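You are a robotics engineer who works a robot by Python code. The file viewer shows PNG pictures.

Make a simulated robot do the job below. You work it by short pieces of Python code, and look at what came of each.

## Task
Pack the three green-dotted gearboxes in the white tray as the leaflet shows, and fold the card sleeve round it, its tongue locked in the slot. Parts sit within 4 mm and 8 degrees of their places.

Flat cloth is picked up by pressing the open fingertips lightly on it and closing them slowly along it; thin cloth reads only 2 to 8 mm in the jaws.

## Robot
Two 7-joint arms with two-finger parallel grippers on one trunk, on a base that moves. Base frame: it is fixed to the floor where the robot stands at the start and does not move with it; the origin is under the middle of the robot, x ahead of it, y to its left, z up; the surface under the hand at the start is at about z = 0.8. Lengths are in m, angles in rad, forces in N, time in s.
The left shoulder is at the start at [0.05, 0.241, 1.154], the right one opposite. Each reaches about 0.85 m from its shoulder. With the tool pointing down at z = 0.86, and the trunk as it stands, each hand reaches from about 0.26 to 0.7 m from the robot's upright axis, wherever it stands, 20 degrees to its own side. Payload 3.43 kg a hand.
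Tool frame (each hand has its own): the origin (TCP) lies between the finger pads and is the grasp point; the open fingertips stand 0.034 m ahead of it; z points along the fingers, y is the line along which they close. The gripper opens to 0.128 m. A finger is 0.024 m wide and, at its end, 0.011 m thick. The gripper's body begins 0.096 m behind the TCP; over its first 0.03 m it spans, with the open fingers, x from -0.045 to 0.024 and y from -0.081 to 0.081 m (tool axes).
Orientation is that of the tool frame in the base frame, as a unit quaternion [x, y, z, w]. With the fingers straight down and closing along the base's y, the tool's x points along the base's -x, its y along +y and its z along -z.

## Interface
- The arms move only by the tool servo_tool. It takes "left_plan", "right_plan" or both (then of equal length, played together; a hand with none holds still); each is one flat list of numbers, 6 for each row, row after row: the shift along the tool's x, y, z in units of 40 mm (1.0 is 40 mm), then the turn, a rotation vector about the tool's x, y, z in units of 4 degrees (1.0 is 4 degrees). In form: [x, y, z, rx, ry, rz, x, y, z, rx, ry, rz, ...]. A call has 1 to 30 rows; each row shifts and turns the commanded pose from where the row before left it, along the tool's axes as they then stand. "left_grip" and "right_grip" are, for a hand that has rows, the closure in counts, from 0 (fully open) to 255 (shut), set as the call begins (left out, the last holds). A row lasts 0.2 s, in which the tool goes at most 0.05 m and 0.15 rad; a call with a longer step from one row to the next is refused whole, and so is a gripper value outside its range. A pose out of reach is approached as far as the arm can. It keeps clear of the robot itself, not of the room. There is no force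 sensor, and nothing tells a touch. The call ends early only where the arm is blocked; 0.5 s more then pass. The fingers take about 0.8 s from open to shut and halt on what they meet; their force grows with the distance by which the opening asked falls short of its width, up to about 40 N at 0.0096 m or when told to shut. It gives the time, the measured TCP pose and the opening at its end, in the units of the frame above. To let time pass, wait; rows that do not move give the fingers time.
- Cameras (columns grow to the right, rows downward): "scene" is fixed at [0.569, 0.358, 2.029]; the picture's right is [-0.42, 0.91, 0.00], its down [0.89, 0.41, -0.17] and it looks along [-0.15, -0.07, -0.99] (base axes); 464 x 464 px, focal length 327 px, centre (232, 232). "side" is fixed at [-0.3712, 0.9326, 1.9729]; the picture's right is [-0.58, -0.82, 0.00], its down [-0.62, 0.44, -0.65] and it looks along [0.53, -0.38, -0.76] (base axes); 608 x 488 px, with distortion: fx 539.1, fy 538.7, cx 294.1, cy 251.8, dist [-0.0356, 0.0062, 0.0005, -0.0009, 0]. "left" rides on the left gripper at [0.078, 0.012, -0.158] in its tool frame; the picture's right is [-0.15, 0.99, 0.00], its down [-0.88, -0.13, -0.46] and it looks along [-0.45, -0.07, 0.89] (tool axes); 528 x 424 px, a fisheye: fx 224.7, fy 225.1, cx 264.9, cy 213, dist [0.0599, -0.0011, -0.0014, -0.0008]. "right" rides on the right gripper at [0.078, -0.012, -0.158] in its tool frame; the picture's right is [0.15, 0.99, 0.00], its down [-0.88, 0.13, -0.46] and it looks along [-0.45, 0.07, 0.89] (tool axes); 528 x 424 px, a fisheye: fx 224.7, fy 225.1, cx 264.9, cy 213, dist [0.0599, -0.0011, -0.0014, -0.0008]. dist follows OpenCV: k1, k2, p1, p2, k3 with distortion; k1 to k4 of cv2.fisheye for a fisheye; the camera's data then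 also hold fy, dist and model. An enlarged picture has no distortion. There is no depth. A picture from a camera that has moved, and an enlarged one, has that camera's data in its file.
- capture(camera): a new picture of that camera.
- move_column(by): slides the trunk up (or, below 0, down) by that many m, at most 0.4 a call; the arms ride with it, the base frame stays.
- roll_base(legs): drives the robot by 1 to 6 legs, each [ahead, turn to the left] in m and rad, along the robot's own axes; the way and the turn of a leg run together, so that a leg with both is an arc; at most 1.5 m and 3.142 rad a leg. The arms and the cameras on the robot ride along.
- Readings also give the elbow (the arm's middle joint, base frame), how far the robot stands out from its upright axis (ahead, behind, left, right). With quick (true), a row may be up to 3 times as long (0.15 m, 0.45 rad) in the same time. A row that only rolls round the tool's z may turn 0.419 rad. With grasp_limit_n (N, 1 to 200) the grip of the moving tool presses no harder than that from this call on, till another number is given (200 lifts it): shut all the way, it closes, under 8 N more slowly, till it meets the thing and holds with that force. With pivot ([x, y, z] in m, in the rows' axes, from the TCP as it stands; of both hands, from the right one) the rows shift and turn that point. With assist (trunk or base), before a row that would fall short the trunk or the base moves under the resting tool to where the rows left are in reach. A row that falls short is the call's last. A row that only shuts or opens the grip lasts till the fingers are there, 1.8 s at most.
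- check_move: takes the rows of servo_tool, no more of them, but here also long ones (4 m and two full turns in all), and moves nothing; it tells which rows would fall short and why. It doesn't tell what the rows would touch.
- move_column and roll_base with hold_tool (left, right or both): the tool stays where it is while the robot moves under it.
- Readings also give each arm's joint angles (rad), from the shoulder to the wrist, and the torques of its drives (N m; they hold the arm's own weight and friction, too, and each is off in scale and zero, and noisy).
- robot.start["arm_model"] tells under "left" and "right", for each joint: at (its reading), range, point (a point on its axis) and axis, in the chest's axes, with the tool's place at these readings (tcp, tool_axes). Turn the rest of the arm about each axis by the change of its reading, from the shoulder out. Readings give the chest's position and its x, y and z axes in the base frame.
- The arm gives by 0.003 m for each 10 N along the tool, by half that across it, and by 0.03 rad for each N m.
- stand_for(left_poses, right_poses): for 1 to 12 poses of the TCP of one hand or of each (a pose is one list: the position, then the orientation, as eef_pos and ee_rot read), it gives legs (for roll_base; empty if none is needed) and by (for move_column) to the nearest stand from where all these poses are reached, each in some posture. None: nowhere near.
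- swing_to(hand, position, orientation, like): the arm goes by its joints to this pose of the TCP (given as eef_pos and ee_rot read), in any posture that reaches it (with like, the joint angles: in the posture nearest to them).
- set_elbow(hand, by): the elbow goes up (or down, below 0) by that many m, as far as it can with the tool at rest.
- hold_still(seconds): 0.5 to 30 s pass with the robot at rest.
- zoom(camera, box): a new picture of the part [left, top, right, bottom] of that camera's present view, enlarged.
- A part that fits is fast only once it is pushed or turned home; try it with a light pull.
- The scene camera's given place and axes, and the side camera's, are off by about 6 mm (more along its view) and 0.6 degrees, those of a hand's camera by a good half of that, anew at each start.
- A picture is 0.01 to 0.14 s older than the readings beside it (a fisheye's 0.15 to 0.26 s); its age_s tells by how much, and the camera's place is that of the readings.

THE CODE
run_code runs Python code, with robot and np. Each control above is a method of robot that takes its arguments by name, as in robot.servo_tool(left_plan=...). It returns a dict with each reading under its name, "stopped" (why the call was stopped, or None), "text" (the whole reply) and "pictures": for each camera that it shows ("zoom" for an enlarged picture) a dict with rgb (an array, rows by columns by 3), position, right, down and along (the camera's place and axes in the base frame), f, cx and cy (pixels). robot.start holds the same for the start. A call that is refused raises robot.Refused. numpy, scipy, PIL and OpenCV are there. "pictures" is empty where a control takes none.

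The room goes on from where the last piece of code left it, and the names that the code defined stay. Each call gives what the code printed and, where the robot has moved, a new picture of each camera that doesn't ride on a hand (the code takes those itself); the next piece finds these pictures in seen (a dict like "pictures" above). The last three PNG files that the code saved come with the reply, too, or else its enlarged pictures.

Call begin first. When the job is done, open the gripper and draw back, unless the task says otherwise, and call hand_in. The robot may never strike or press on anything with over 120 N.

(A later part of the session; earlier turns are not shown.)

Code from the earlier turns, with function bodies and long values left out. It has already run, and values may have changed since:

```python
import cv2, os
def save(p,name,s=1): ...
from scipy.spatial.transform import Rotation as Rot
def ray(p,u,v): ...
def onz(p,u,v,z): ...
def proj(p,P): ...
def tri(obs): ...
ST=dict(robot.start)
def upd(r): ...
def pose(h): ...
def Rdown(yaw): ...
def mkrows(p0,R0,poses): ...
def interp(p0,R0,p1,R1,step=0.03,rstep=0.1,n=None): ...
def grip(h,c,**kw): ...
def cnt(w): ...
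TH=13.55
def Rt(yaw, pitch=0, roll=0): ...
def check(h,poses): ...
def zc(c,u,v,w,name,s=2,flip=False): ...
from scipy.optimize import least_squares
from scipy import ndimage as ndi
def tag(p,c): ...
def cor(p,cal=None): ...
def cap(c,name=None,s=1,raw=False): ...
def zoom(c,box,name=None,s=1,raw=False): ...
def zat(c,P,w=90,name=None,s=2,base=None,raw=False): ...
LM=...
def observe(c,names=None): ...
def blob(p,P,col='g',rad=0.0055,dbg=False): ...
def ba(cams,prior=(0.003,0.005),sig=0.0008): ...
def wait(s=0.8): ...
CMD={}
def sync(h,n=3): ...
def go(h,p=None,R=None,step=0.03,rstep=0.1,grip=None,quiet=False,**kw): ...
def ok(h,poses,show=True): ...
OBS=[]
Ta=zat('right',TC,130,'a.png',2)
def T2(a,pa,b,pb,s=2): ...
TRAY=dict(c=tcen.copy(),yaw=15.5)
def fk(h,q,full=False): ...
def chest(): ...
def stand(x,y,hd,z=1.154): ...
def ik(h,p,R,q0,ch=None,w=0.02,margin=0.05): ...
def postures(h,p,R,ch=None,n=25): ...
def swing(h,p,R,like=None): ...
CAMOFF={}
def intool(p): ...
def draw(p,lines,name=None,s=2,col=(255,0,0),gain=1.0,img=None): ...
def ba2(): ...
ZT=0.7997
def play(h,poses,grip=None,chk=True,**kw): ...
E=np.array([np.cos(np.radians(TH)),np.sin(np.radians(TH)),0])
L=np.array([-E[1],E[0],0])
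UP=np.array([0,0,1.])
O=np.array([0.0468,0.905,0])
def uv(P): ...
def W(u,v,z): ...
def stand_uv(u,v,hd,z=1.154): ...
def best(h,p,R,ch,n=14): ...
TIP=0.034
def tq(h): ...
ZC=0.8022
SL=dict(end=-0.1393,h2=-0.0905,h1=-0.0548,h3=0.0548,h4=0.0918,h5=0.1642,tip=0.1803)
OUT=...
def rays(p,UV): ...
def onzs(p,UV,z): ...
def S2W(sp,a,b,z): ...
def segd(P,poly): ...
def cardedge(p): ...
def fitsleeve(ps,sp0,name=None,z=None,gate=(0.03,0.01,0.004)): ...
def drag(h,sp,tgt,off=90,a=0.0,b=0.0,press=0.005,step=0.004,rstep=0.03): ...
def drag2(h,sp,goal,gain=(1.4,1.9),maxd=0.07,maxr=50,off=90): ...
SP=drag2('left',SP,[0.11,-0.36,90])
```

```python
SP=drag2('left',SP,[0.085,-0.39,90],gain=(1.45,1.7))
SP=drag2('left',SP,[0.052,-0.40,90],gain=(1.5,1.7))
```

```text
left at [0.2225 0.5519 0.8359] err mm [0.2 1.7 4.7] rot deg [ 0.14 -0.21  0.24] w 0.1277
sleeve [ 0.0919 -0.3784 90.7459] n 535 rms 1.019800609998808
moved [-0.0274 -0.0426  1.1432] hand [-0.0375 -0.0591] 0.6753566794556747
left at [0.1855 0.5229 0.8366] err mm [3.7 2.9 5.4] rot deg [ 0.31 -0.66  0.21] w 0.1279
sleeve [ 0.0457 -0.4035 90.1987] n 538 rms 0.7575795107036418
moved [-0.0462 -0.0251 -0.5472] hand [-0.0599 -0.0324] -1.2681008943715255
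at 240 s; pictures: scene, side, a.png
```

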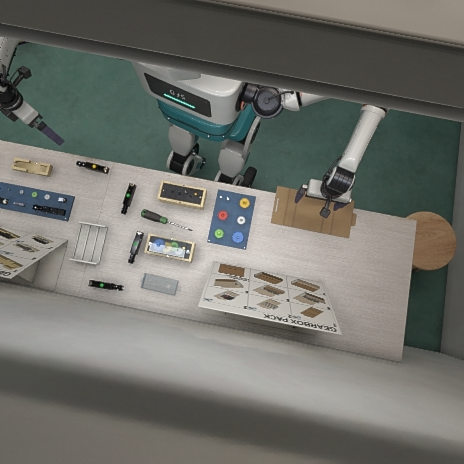

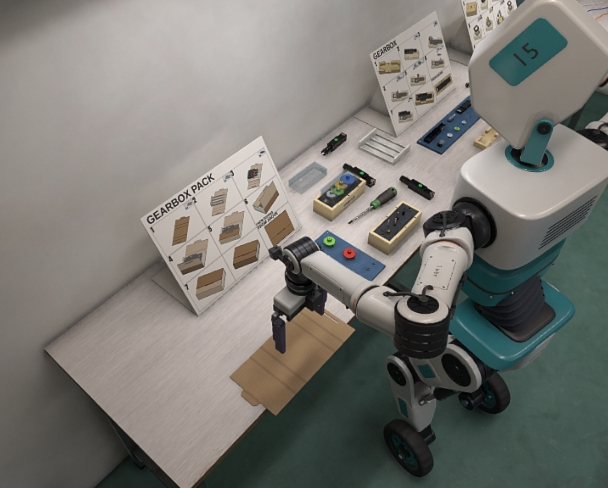

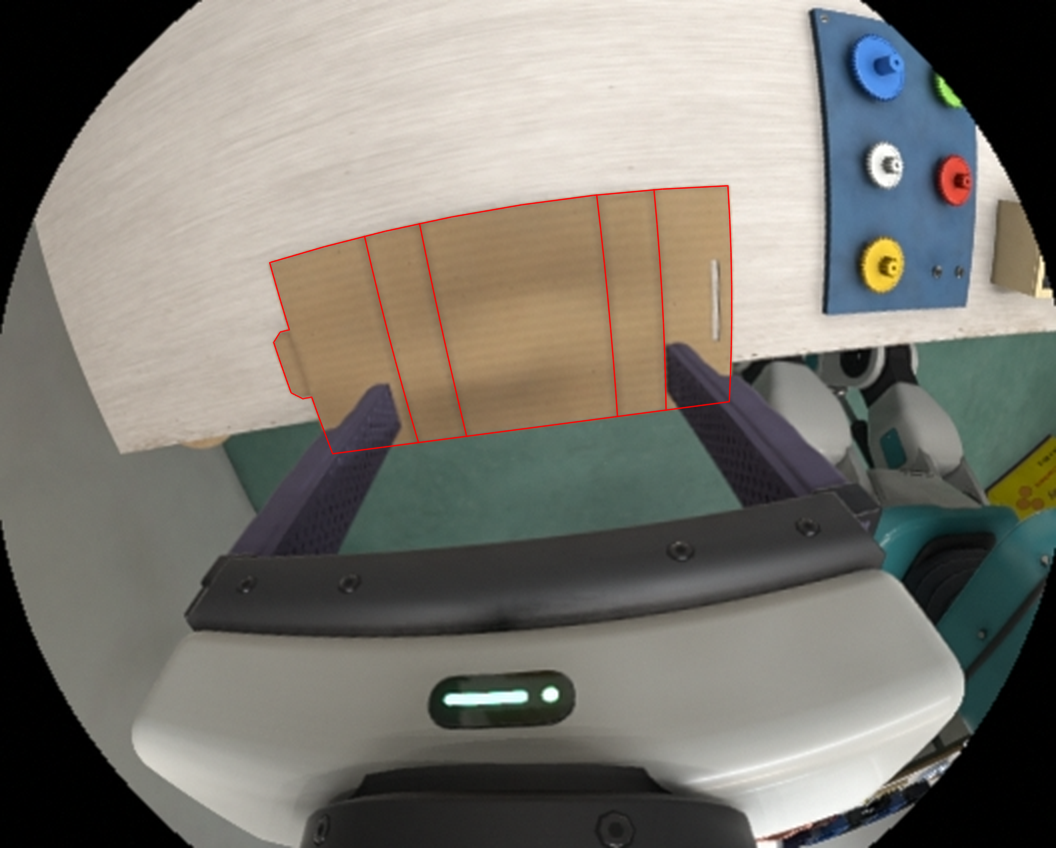

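```python
def meas(h):
    r=upd(robot.capture(camera=h)); p=r['pictures'][h]; off,Rm=CAMOFF[h]
    Rc=Rot.from_matrix(np.stack([p['right'],p['down'],p['along']],1))*Rm.inv(); pc=np.array(p['position'])-Rc.apply(off)
    p1,R1=pose(h); return (p1+pc)/2,Rot.concatenate([R1,Rc]).mean()
def resync(*hs):
    wait(0.6)
    for h in hs: CMD[h]=meas(h)
def where():
    cp,cR=chest(); hd=np.degrees(np.arctan2(cR[1,0],cR[0,0]))-TH; print('robot uv',uv(cp),'heading',round(hd,2),'stands out',ST['stands out']); return uv(cp),hd
def roll(legs,**kw):
    r=upd(robot.roll_base(legs=[[float(a),float(np.radians(b))] for a,b in legs],**kw))
    if r['stopped'] or 'bump' in r['text']: print(r['text'])
    resync('left','right'); return where()
go('left',W(0.04,-0.38,0.97),Rt(TH+100),quiet=True)
go('left',[0.32,0.33,0.99],Rt(TH+40))
go('right',[0.38,-0.33,0.99],Rt(TH-30))
roll([[-0.05,0],[0,TH+25]])
print(ST['text'][:0],CMD)
n0=len(OBS)
cp,cR=chest()
go('right',[0.50,-0.12,0.96],Rt(TH,10)); wait(); observe('right')
for c,k,z,o in OBS[n0:]: print(k,(onz(cor(z),*o,LM[k][2])-LM[k])*1e3)
cap('right','a.png');
```

```text
left at [0.3226 0.3283 0.9885] err mm [ 2.6 -1.7 -1.5] rot deg [0.46 0.36 0.2 ] w 0.128
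right at [ 0.3817 -0.3285  0.9906] err mm [1.7 1.5 0.6] rot deg [-0.08  0.24  0.01] w 0.1281
robot uv [-0.3069 -0.8572  1.1576] heading 24.3 stands out [0.43, 0.28, 0.608, 0.595]
 {'right': (array([ 0.4521, -0.0271,  0.9899]), Rotation.from_matrix(array([[-0.931 , -0.365 , -0.0033],
                            [-0.365 ,  0.931 , -0.0027],
                            [ 0.004 , -0.0013, -1.    ]]))), 'left': (array([0.0025, 0.457 , 0.9882]), Rotation.from_matrix(array([[ 0.0311, -0.9995, -0.0049],
                            [-0.9995, -0.0311,  0.0008],
                            [-0.001 ,  0.0049, -1.    ]])))}
right at [ 0.4994 -0.1202  0.9581] err mm [-0.6 -0.2 -1.9] rot deg [-0.15  0.04 -0.07] w 0.1281
right [('g2', array([-12.5,  -2.4])), ('g1', array([-13.9,  -3. ]))]
g2 [ 0.4302 -2.3948  0.    ]
g1 [ 0.4702 -2.2551  0.    ]
at 252 s; pictures: scene, side, a.png
```

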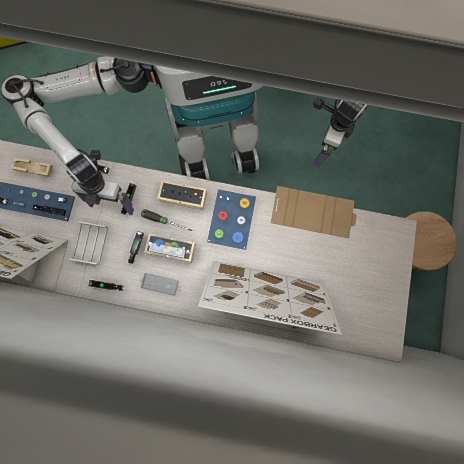

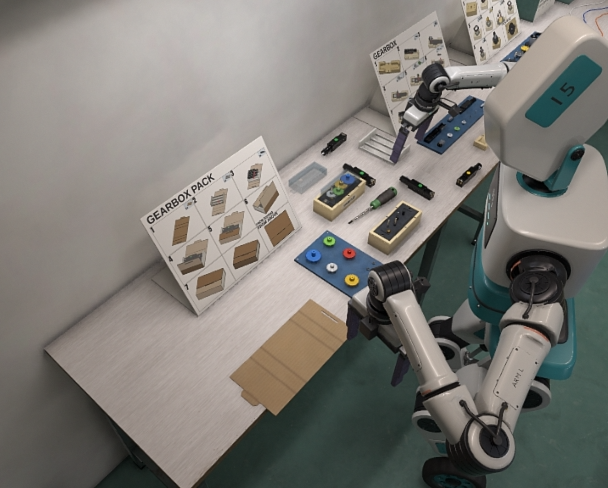

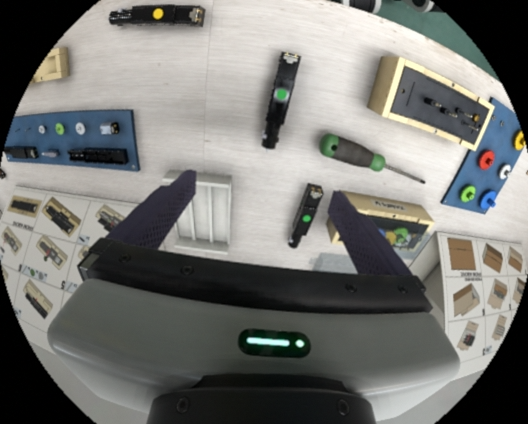

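```python
del OBS[n0:]
def tray_lines(c,yaw,z0):
    a=np.array([np.cos(np.radians(yaw)),np.sin(np.radians(yaw)),0]); b=np.cross(UP,a); c=np.array([c[0],c[1],z0])
    F=lambda x,y,z:c+a*x+b*y+UP*z
    Ls=[]
    for s in(-1,1):
        Ls.append([F(s*.072,-.0503,.030),F(s*.072,.0503,.030),F(s*.067,.0503,.030),F(s*.067,-.0503,.030),F(s*.072,-.0503,.030)])
        for y in(.0138,.0198,.0473,.0503): Ls.append([F(-.067,s*y,.011),F(.067,s*y,.011)])
    return Ls
print('leaflet corner',uv(onz(Ta,137/2,518/2,0.8)),'tray',uv(TRAY['c']))
print(ok('right',[(TRAY['c']*[1,1,0]+[0,0,0.90],Rt(15.5)),(TRAY['c']*[1,1,0]+[0,0,0.835],Rt(15.5))]))
go('right',TRAY['c']*[1,1,0]+[0,0,0.90],Rt(15.5),grip=cnt(0.118)); wait()
Tc=zat('right',TRAY['c']-[0,0,0.01],170)
draw(Tc,tray_lines(TRAY['c'],15.5,ZT),'a.png');
```

```text
leaflet corner [ 0.3414 -1.2817  0.8   ] tray [ 0.3357 -1.1957  0.8295]
True
right at [ 0.6542 -0.181   0.9007] err mm [ 0.9 -2.2  0.7] rot deg [-0.02  0.11  0.24] w 0.1178
at 255 s; pictures: scene, side, a.png
```

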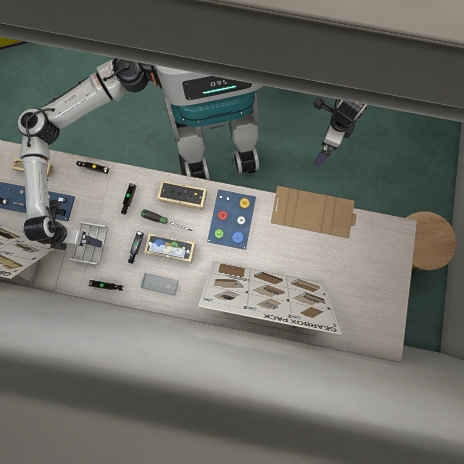

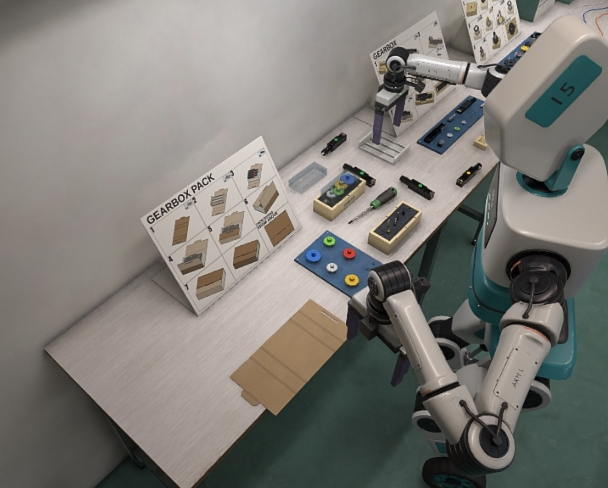

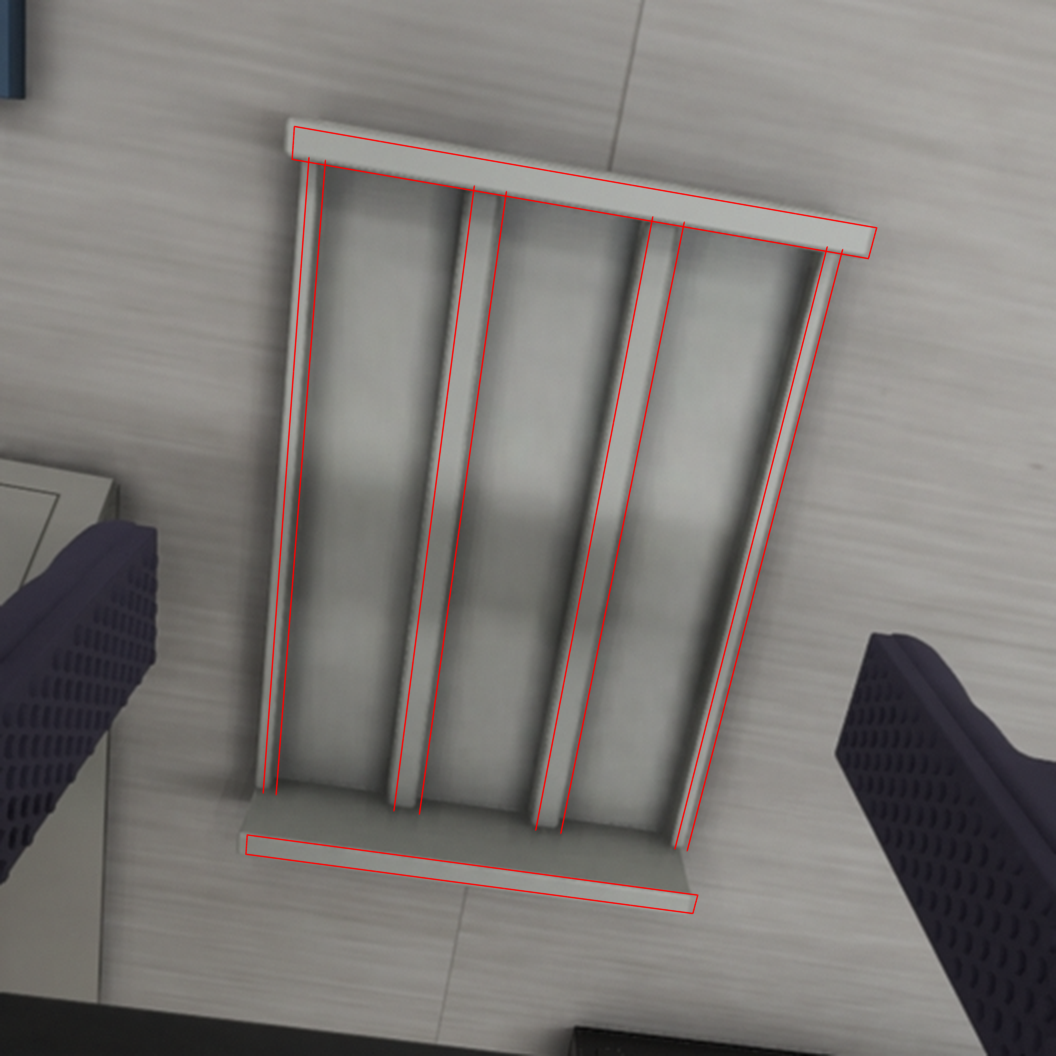

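```python
pc=TRAY['c']*[1,1,0]-L*0.0005
go('right',pc+[0,0,0.85],step=0.015,quiet=True)
go('right',pc+[0,0,0.8365],step=0.005)
grip('right',255,grasp_limit_n=20); wait(0.5); print(ST['right_grip_width'])
ZG=pose('right')[0][2]
go('right',pc+[0,0,0.86],step=0.006)
go('right',pc+[0,0,0.91]-E*0.03,step=0.015); wait()
Td=cap('right'); u,v=proj(intool(Td),[0,0,0.02])[0]; Te=zoom('right',[u-105,v-105,u+105,v+105])
# model in the tool frame
def tray_tool(dx=0,dy=0,dz=0.036):
    return [[np.array([-P[0]+dx,P[1]+dy,dz-P[2]]) for P in Ln] for Ln in tray_lines([0,0],0,0)]
draw(intool(Te),tray_tool(),'a.png');
```

```text
right at [ 0.6533 -0.1789  0.8371] err mm [-0.1  0.4  0.6] rot deg [-0.13  0.1   0.24] w 0.1178
right width 0.1009
0.1009
right at [ 0.6532 -0.1792  0.8626] err mm [-0.2  0.1  2.6] rot deg [-0.11 -0.02 -0.1 ] w 0.1009
right at [ 0.6234 -0.1853  0.911 ] err mm [-0.9  1.   1. ] rot deg [-0.11 -0.02 -0.1 ] w 0.1009
at 262 s; pictures: scene, side, a.png
```

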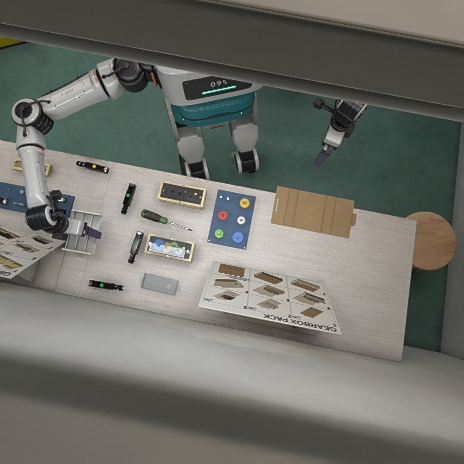

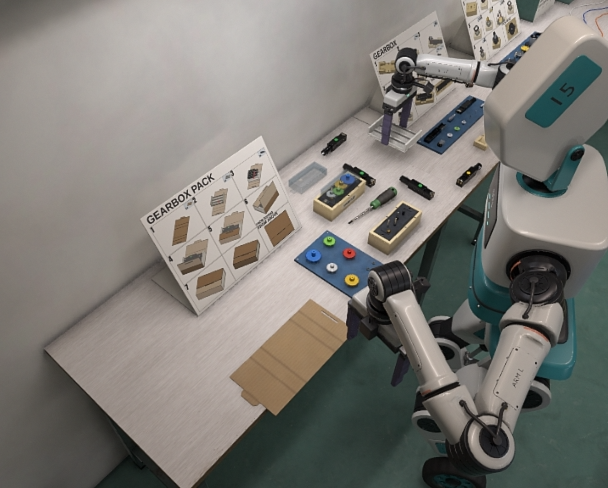

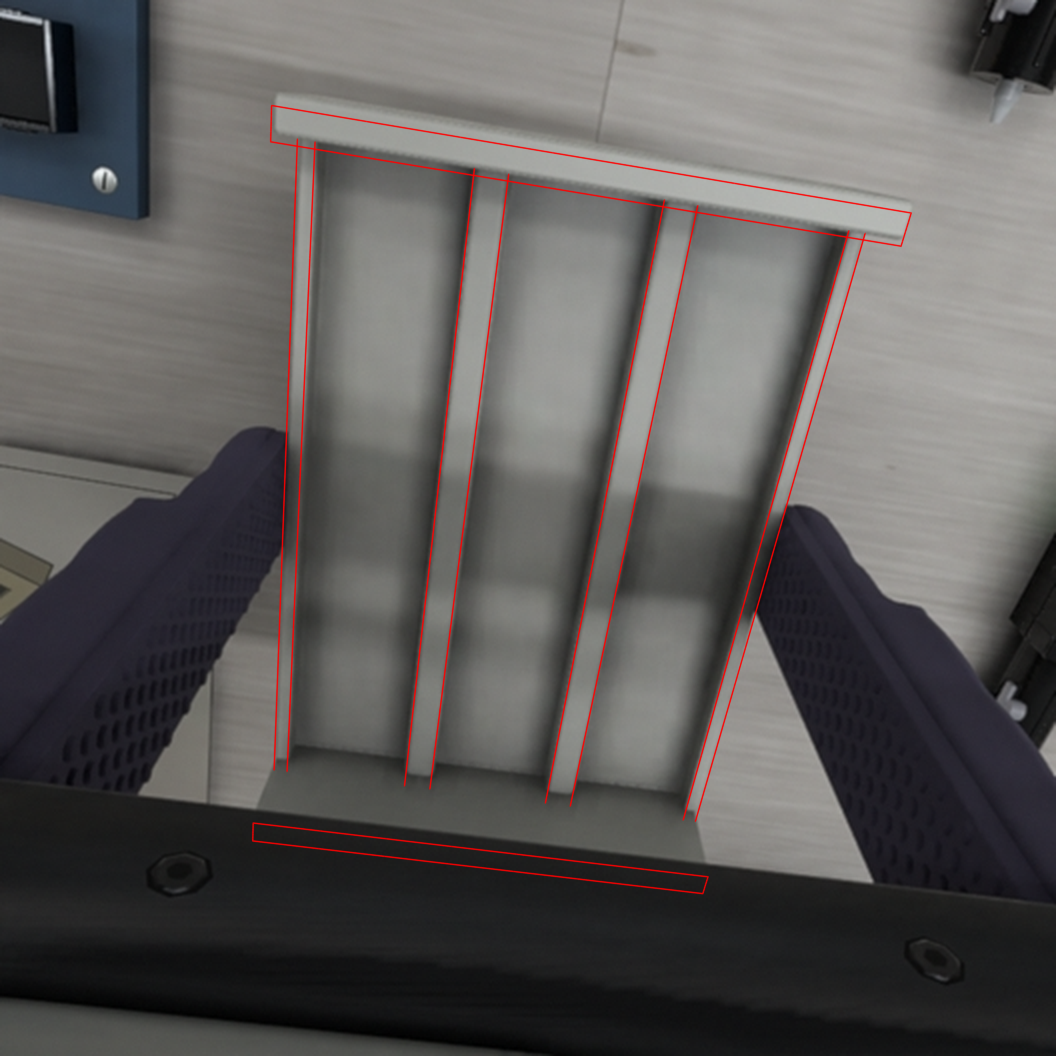

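```python
go('right',W(0.20,-1.10,0.96),Rt(TH),step=0.025)
go('right',W(0.12,-0.88,0.96),Rt(TH-15),step=0.025)
print(ST['right_joint angles'])
roll([[0,45]])
print(CMD['right'][0],uv(CMD['right'][0]))
print(ok('right',[(S2W(SP,0,0,0.93),Rt(TH)),(S2W(SP,0,0,0.84),Rt(TH))]))
go('right',S2W(SP,0,0,0.92),Rt(TH+SP[2]-90),step=0.02); wait()
b=cap('right'); SP2=fitsleeve([b],SP,'a.png',gate=(0.008,0.004)); print(SP2-SP)
```

```text
right at [ 0.4998 -0.1152  0.9608] err mm [0.8 2.3 0.8] rot deg [-0.35  0.07 -0.11] w 0.1009
right at [0.3684 0.0777 0.9604] err mm [-1.2  0.1  0.4] rot deg [ 0.35  0.11 -0.04] w 0.1009
[1.428, 0.873, -1.265, 2.119, -1.55, 1.78, -1.22]
robot uv [-0.3055 -0.8569  1.1571] heading 69.14 stands out [0.439, 0.28, 0.608, 0.532]
[0.1932 0.3499 0.9603] [ 0.0122 -0.574   0.9603]
True
right at [0.1856 0.5255 0.918 ] err mm [-0.2  2.1 -2. ] rot deg [ 0.04 -0.34  0.15] w 0.1009
sleeve [ 0.0466 -0.4063 90.3834] n 288 rms 1.1575106599776226
[ 0.0008 -0.0028  0.1847]
at 273 s; pictures: scene, side, a.png
```

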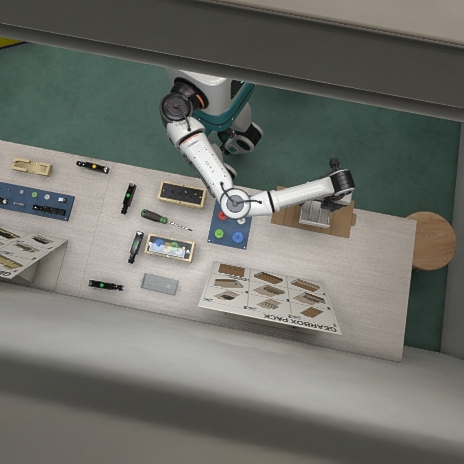

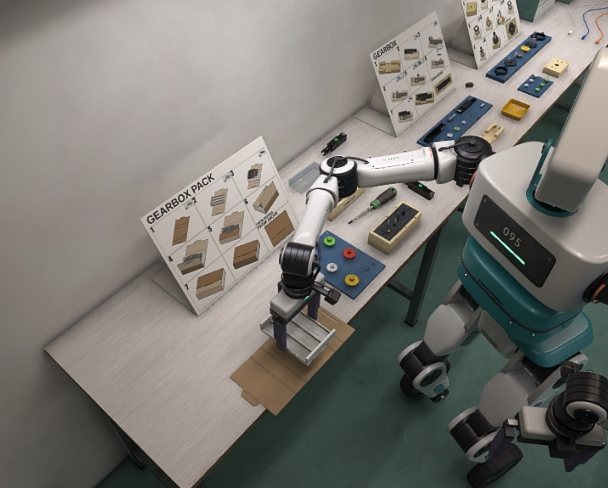

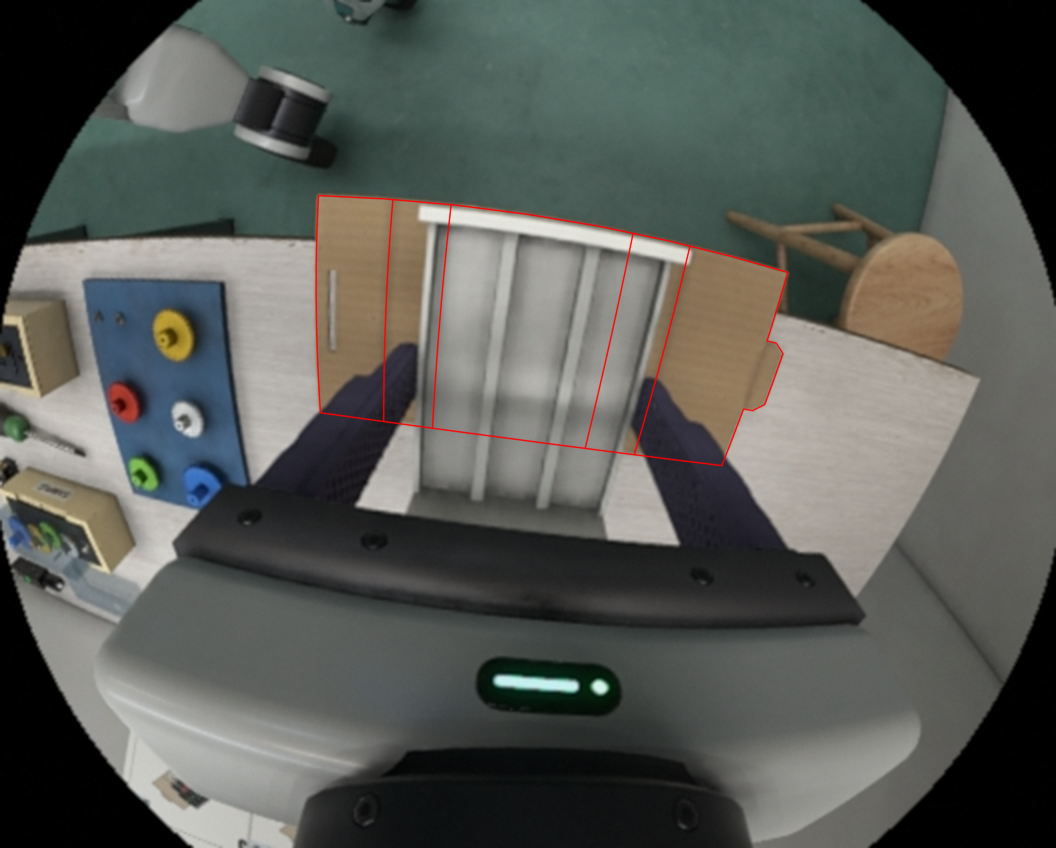

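```python
SP=SP2
go('right',S2W(SP,0,0,0.845)+E*0.001,Rt(TH+SP[2]-90),step=0.012); wait()
b=cap('right'); SP3=fitsleeve([b],SP,'b.png',gate=(0.006,0.003)); print(SP3-SP)
z=zat('right',S2W(SP,0,0.045,ZC),200,base=b)
draw(z,[[S2W(SP3,a,b_,ZC) for a,b_ in OUT]]+[[S2W(SP3,SL[h],-.075,ZC),S2W(SP3,SL[h],.075,ZC)] for h in('h1','h2','h3','h4')],'a.png'); save(z,'c.png',2); Tz=z
print(meas('right')[0]-CMD['right'][0])
```

```text
right at [0.1882 0.5225 0.8452] err mm [-0.   1.3  0.2] rot deg [ 0.04 -0.34 -0.04] w 0.1009
sleeve [ 0.0467 -0.4063 90.2812] n 436 rms 0.8591487079649937
[ 0.0002 -0.     -0.1022]
[-0.0003  0.0005  0.0007]
at 275 s; pictures: scene, side, b.png, a.png, c.png
```

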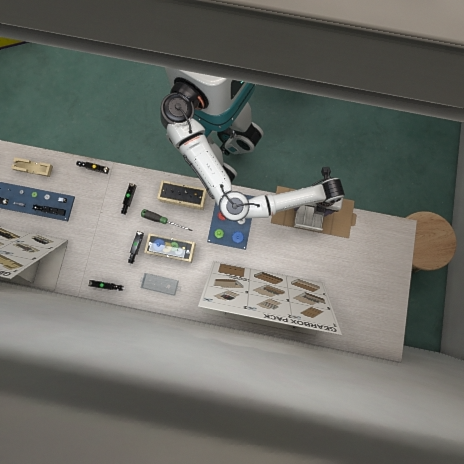

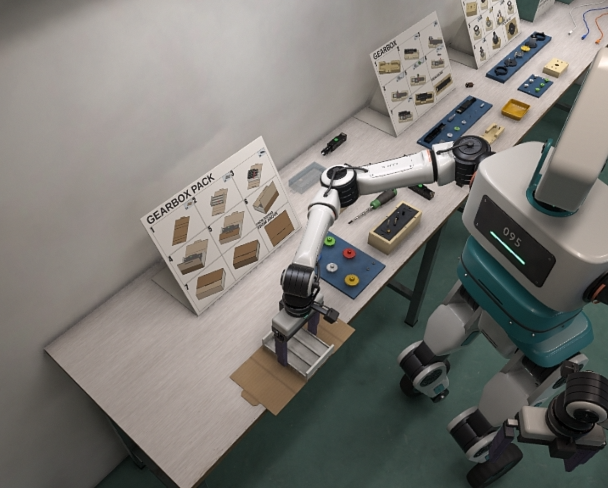

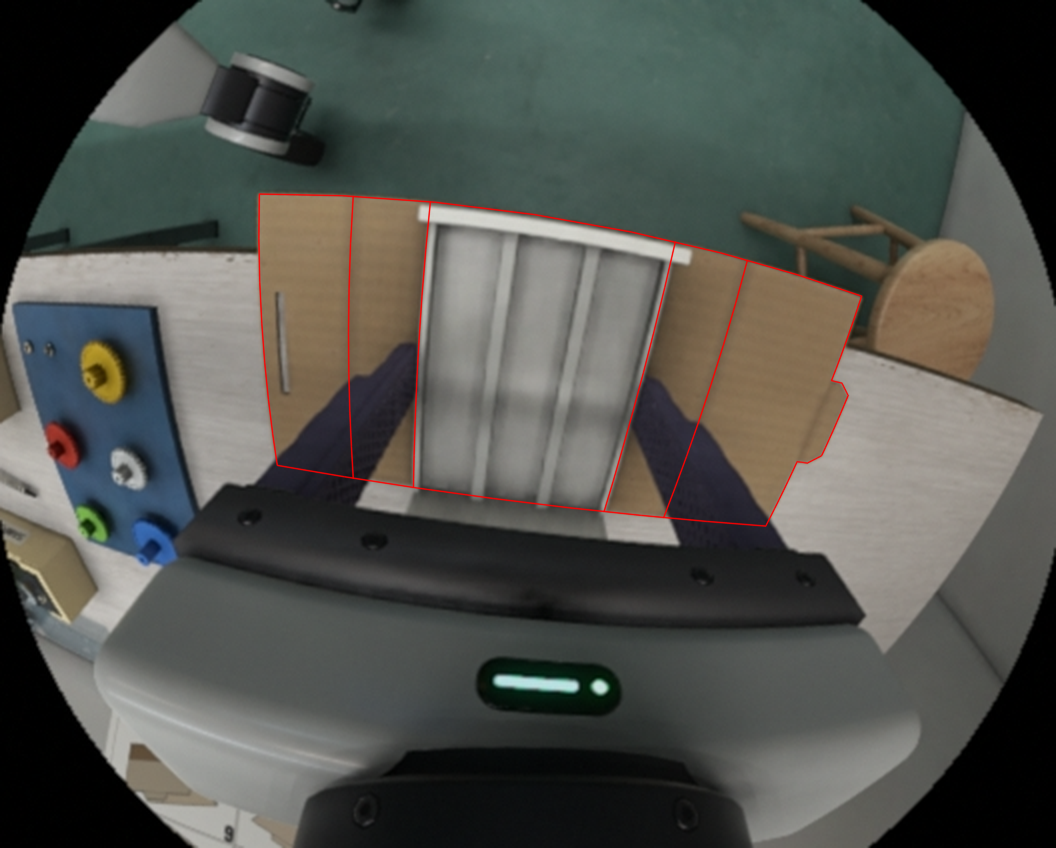

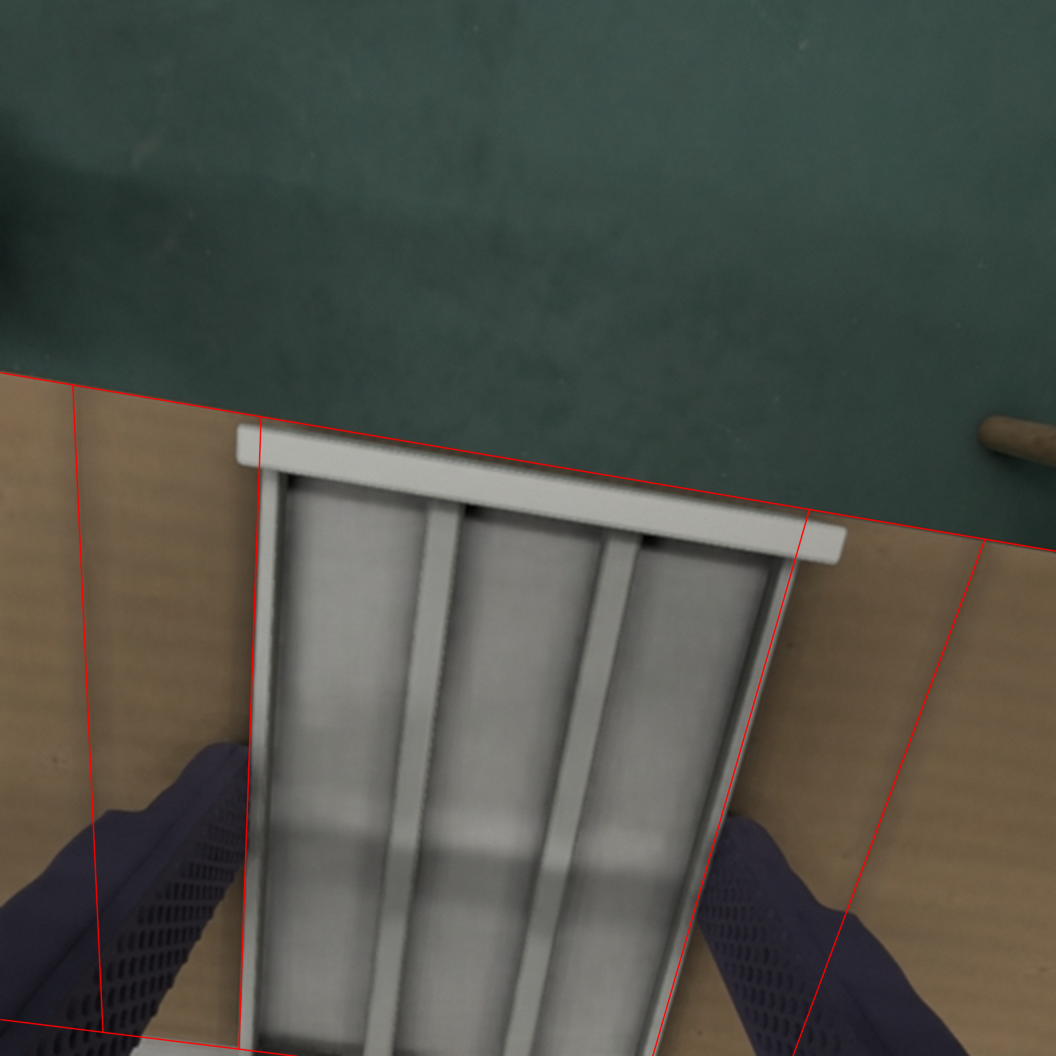

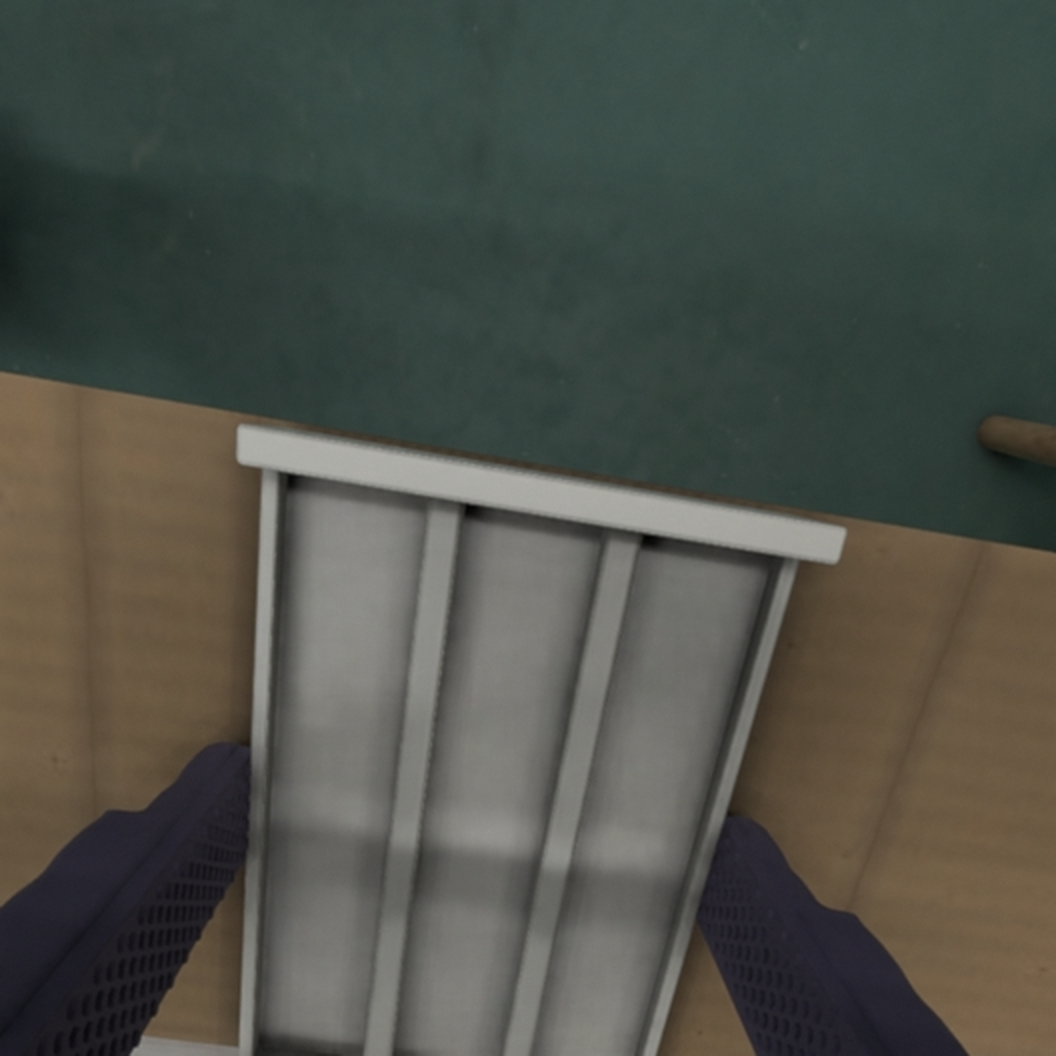

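```python
def W2S(sp,P):
    q=np.array([(P-O)@E-sp[0],(P-O)@L-sp[1]]); y=np.radians(sp[2]); return np.array([q[0]*np.cos(y)+q[1]*np.sin(y),-q[0]*np.sin(y)+q[1]*np.cos(y),P[2]])
c1=W2S(SP3,onz(Tz,238/2,424/2,0.8385)); c2=W2S(SP3,onz(Tz,847/2,529/2,0.8385)); print(c1,c2)
h2=W2S(SP3,onz(Tz,78/2,386/2,ZC)); h4=W2S(SP3,onz(Tz,980/2,540/2,ZC)); print(h2,h4)
da=(c1[0]+c2[0])/2-(h2[0]+h4[0])/2; db=(c1[1]+c2[1])/2-0.072-((h2[1]+h4[1])/2-0.075); dyaw=np.degrees(np.arctan2(c2[1]-c1[1],c2[0]-c1[0])-np.arctan2(h4[1]-h2[1],h4[0]-h2[0])); print(da,db,dyaw)
assert abs(da)<0.003 and abs(db)<0.003 and abs(dyaw)<1.5
p,R=CMD['right']; p=p-(S2W(SP3,da,db,0)-S2W(SP3,0,0,0)); R=Rot.from_euler('z',-dyaw,degrees=True)*R
go('right',p,R,step=0.002)
go('right',p*[1,1,0]+[0,0,0.838],step=0.002); wait(0.5)
grip('right',cnt(0.115)); wait(0.5)
go('right',p*[1,1,0]+[0,0,0.86],step=0.006,quiet=True)
go('right',p*[1,1,0]+[0,0,0.92]+E*0.03,step=0.02,grip=0); wait()
b=cap('right'); SP4=fitsleeve([b],SP3,gate=(0.006,0.003))
z=zat('right',S2W(SP,0,0.0,ZC),170,base=b); Tz=z
def sleeve_lines(sp): return [[S2W(sp,a,b_,ZC) for a,b_ in OUT]]+[[S2W(sp,SL[h],-.075,ZC),S2W(sp,SL[h],.075,ZC)] for h in('h1','h2','h3','h4')]
im=draw(z,sleeve_lines(SP4)); draw(z,tray_lines(S2W(SP4,0,0,0),TH+SP4[2]-90,ZC),'a.png',col=(0,0,255),img=im);
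```

```text
[-0.0506  0.0739  0.8385] [0.0501 0.0736 0.8385]
[-0.0895  0.075   0.8022] [0.0909 0.0747 0.8022]
-0.0008690055006806731 0.0018901801272606378 -0.1252706339332915
right at [0.1899 0.5224 0.8453] err mm [ 0.  -0.1  0.3] rot deg [ 0.04 -0.34 -0.16] w 0.1009
right at [0.1888 0.5226 0.8398] err mm [-1.1  0.1  1.8] rot deg [ 0.01 -0.11 -0.28] w 0.1009
right width 0.1148
right at [0.2192 0.5325 0.9189] err mm [ 0.2  3.  -1.1] rot deg [ 0.11  0.01 -0.28] w 0.128
sleeve [ 0.0454 -0.4064 90.3872] n 390 rms 1.0644944711210356
at 282 s; pictures: scene, side, a.png
```

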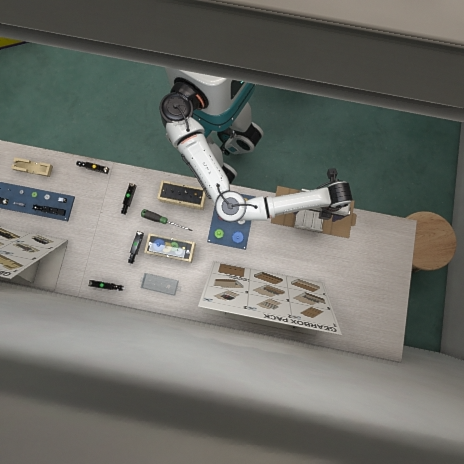

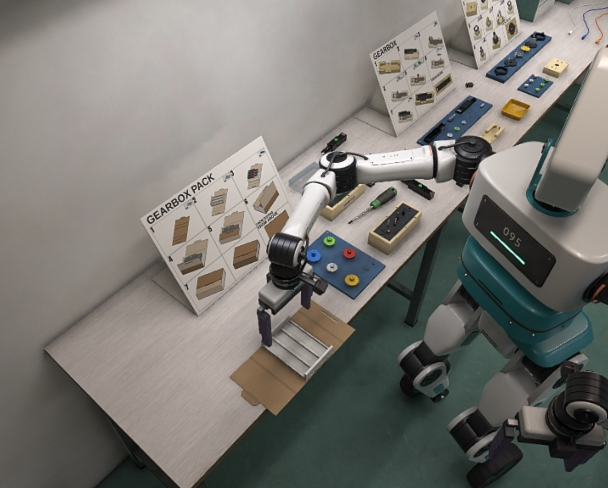

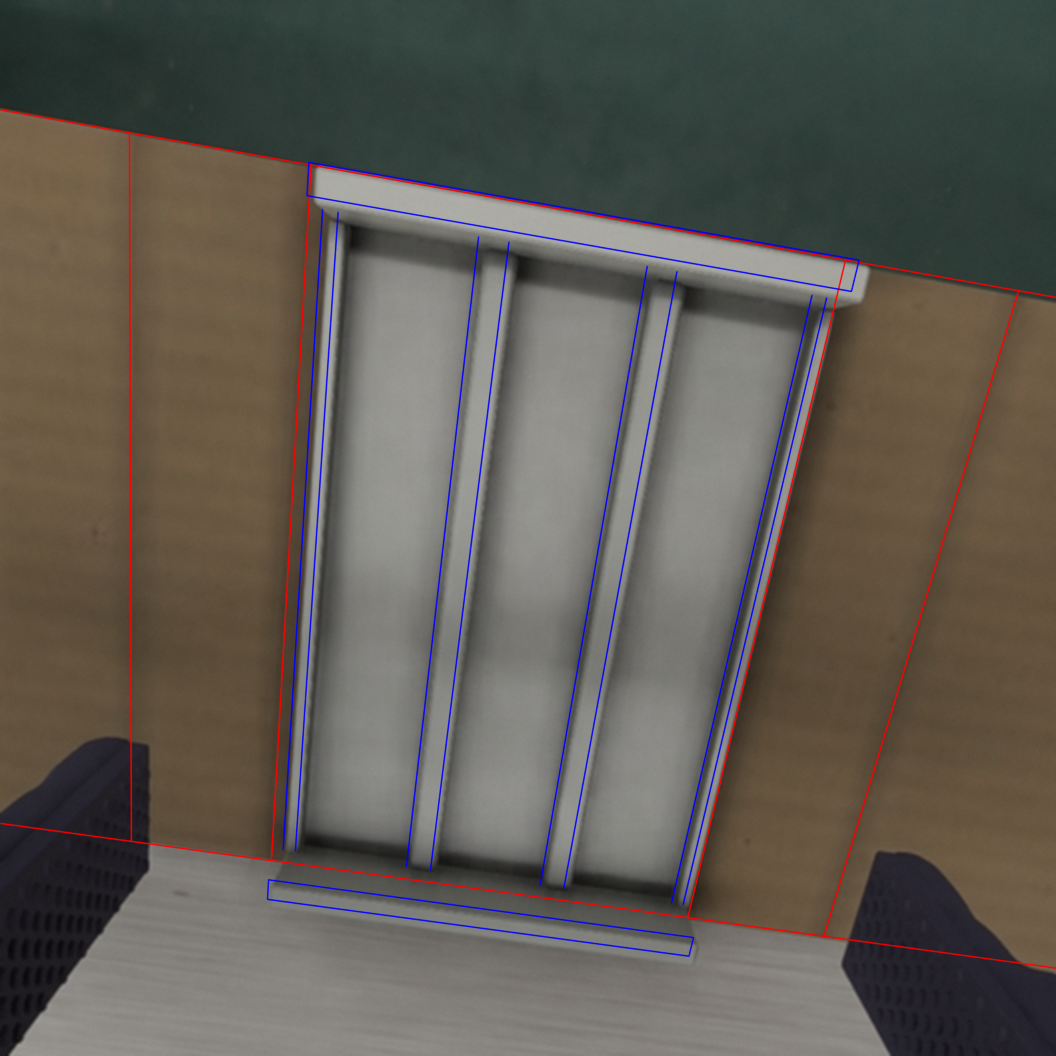

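```python
SP=SP4
def gb_lines(dot,yaw,z0):
    a=np.array([np.cos(np.radians(yaw)),np.sin(np.radians(yaw)),0]); b=np.cross(UP,a); c=np.array([dot[0],dot[1],z0])
    F=lambda x,y,z:c+a*x+b*y+UP*z; w=.0113
    return [[F(-.0185,-w,.0243),F(.037,-w,.0243),F(.037,w,.0243),F(-.0185,w,.0243),F(-.0185,-w,.0243)],[F(-.0185,-w,.0225),F(-.0488,-w,.0225),F(-.0488,w,.0225),F(-.0185,w,.0225)],[F(0,0,.025)],[F(.0825,0,.012)],[F(.037,0,.022),F(.074,0,.022)]]
go('right',W(0.02,-0.55,0.96),Rt(TH),quiet=True)
roll([[0,-50]])
gy=9.9; gd=LM['g1']; ga=np.array([np.cos(np.radians(gy)),np.sin(np.radians(gy)),0])
print(ok('right',[(gd*[1,1,0]+[0,0,0.90],Rt(gy)),(gd*[1,1,0]+[0,0,0.847],Rt(gy))]))
go('right',gd*[1,1,0]+ga*0.01+[0,0,0.94],Rt(gy),grip=cnt(0.05),quiet=True)
go('right',gd*[1,1,0]+ga*0.01+[0,0,0.885],Rt(gy)); wait()
z=zat('right',gd+ga*0.015,150); o=blob(z,gd); print(o,(onz(z,*o,0.825)-gd)*1e3); gd=onz(z,*o,0.825)
draw(z,gb_lines(gd,gy,ZT),'a.png',gain=1.6);
```

```text
robot uv [-0.3054 -0.8569  1.1571] heading 18.43 stands out [0.485, 0.28, 0.608, 0.523]
True
right at [ 0.4389 -0.1274  0.8853] err mm [-0.3  0.4  0.3] rot deg [0.   0.   0.31] w 0.0498
(np.float64(266.35159620362384), np.float64(232.8097497842968)) [ 1.5758 -0.7706 -1.0833]
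at 292 s; pictures: scene, side, a.png
```

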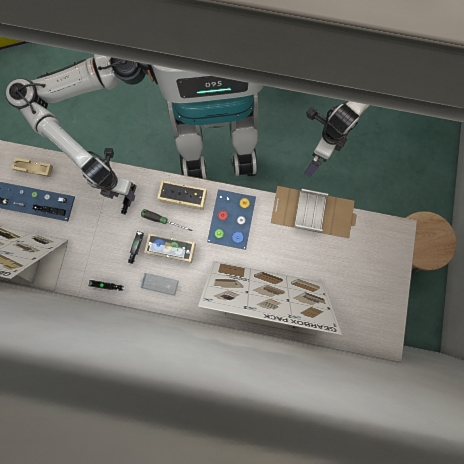

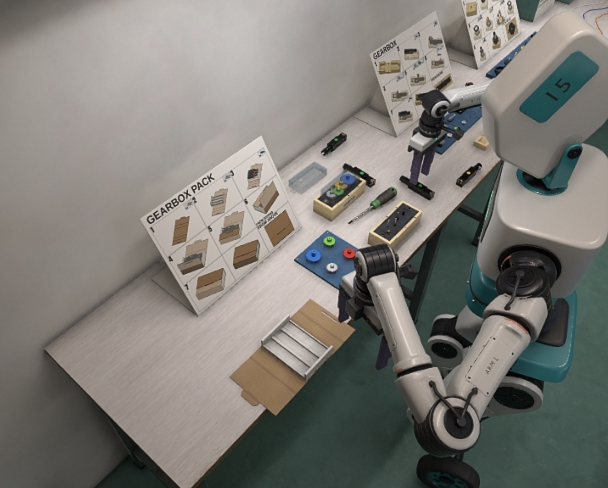

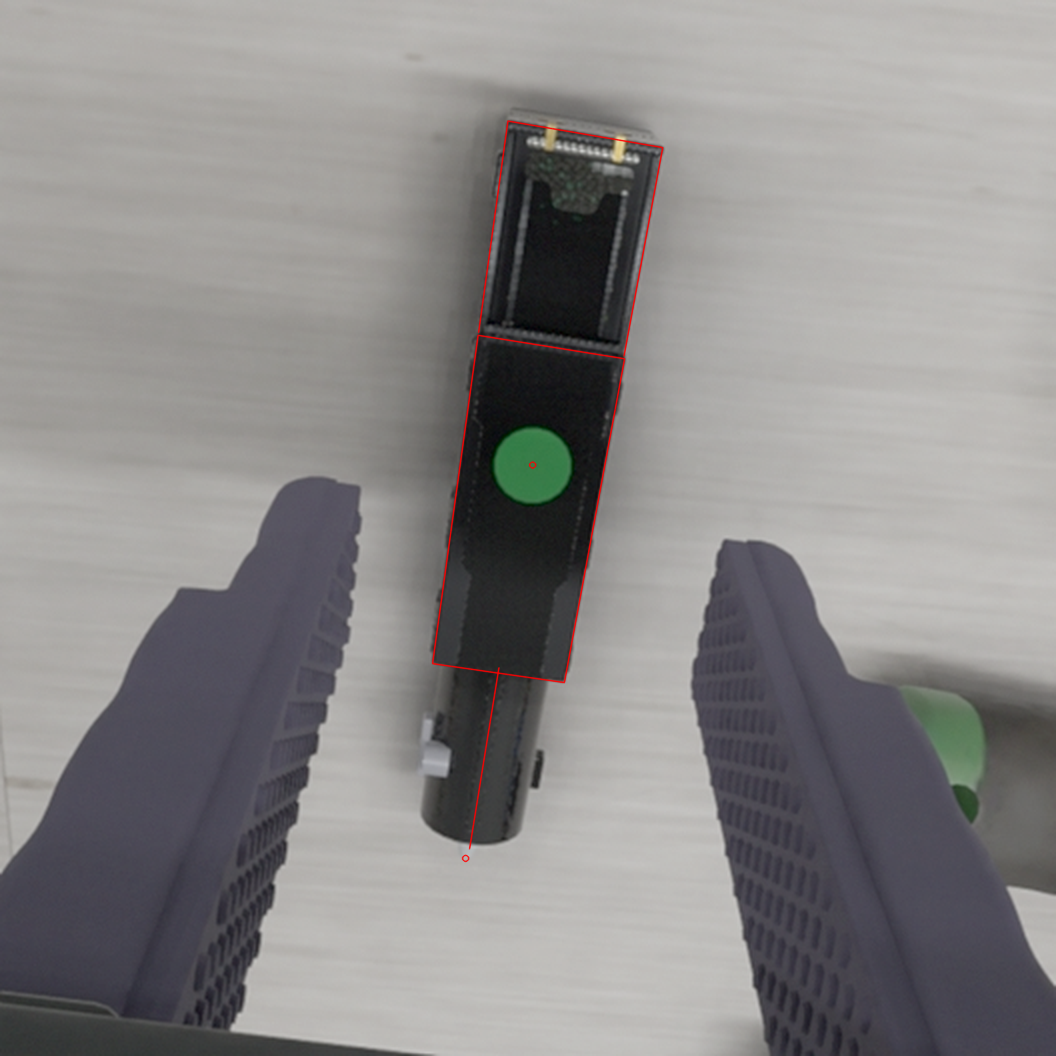

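```python
GZ=0.8475
def gb_tool(dx,dy,dz,sg=1):
    # dot at tool x=dx, nozzle toward -x (sg=1); bottom at tool z=dz
    return [[np.array([-sg*P[0]+dx,sg*P[1]+dy,dz-P[2]]) for P in Ln] for Ln in gb_lines([0,0],0,0)]
def pick(gd,gy,sg=1):
    ga=np.array([np.cos(np.radians(gy)),np.sin(np.radians(gy)),0]); p=gd*[1,1,0]+ga*0.012; R=Rt(gy if sg==1 else gy-180)
    go('right',p+[0,0,0.865],R,step=0.01,quiet=True)
    go('right',p+[0,0,GZ],step=0.005)
    grip('right',255,grasp_limit_n=25); wait(0.5)
    go('right',p+[0,0,0.865],step=0.005,quiet=True)
    go('right',p+[0,0,0.92],step=0.015); wait()
def inhand(sg=1,name='a.png'):
    b=cap('right'); u,v=proj(intool(b),[0,0,0.03])[0]; z=intool(zoom('right',[u-85,v-85,u+85,v+85]))
    dz=GZ-ZT; o=blob(z,[sg*0.012,0,dz-0.025]); d=onz(z,*o,dz-0.025); print('dot in tool',d)
    draw(z,gb_tool(d[0],d[1],dz,sg),name,gain=1.6); return d
pick(gd,gy); dh=inhand()
```

```text
right at [ 0.4425 -0.1268  0.8465] err mm [-0.2  1.4 -1. ] rot deg [0.   0.   0.31] w 0.0498
right width 0.0217
right at [ 0.4443 -0.1272  0.9203] err mm [1.6 1.  0.3] rot deg [0.   0.   0.31] w 0.0217
dot in tool [0.0128 0.0001 0.0228]
at 299 s; pictures: scene, side, a.png
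```

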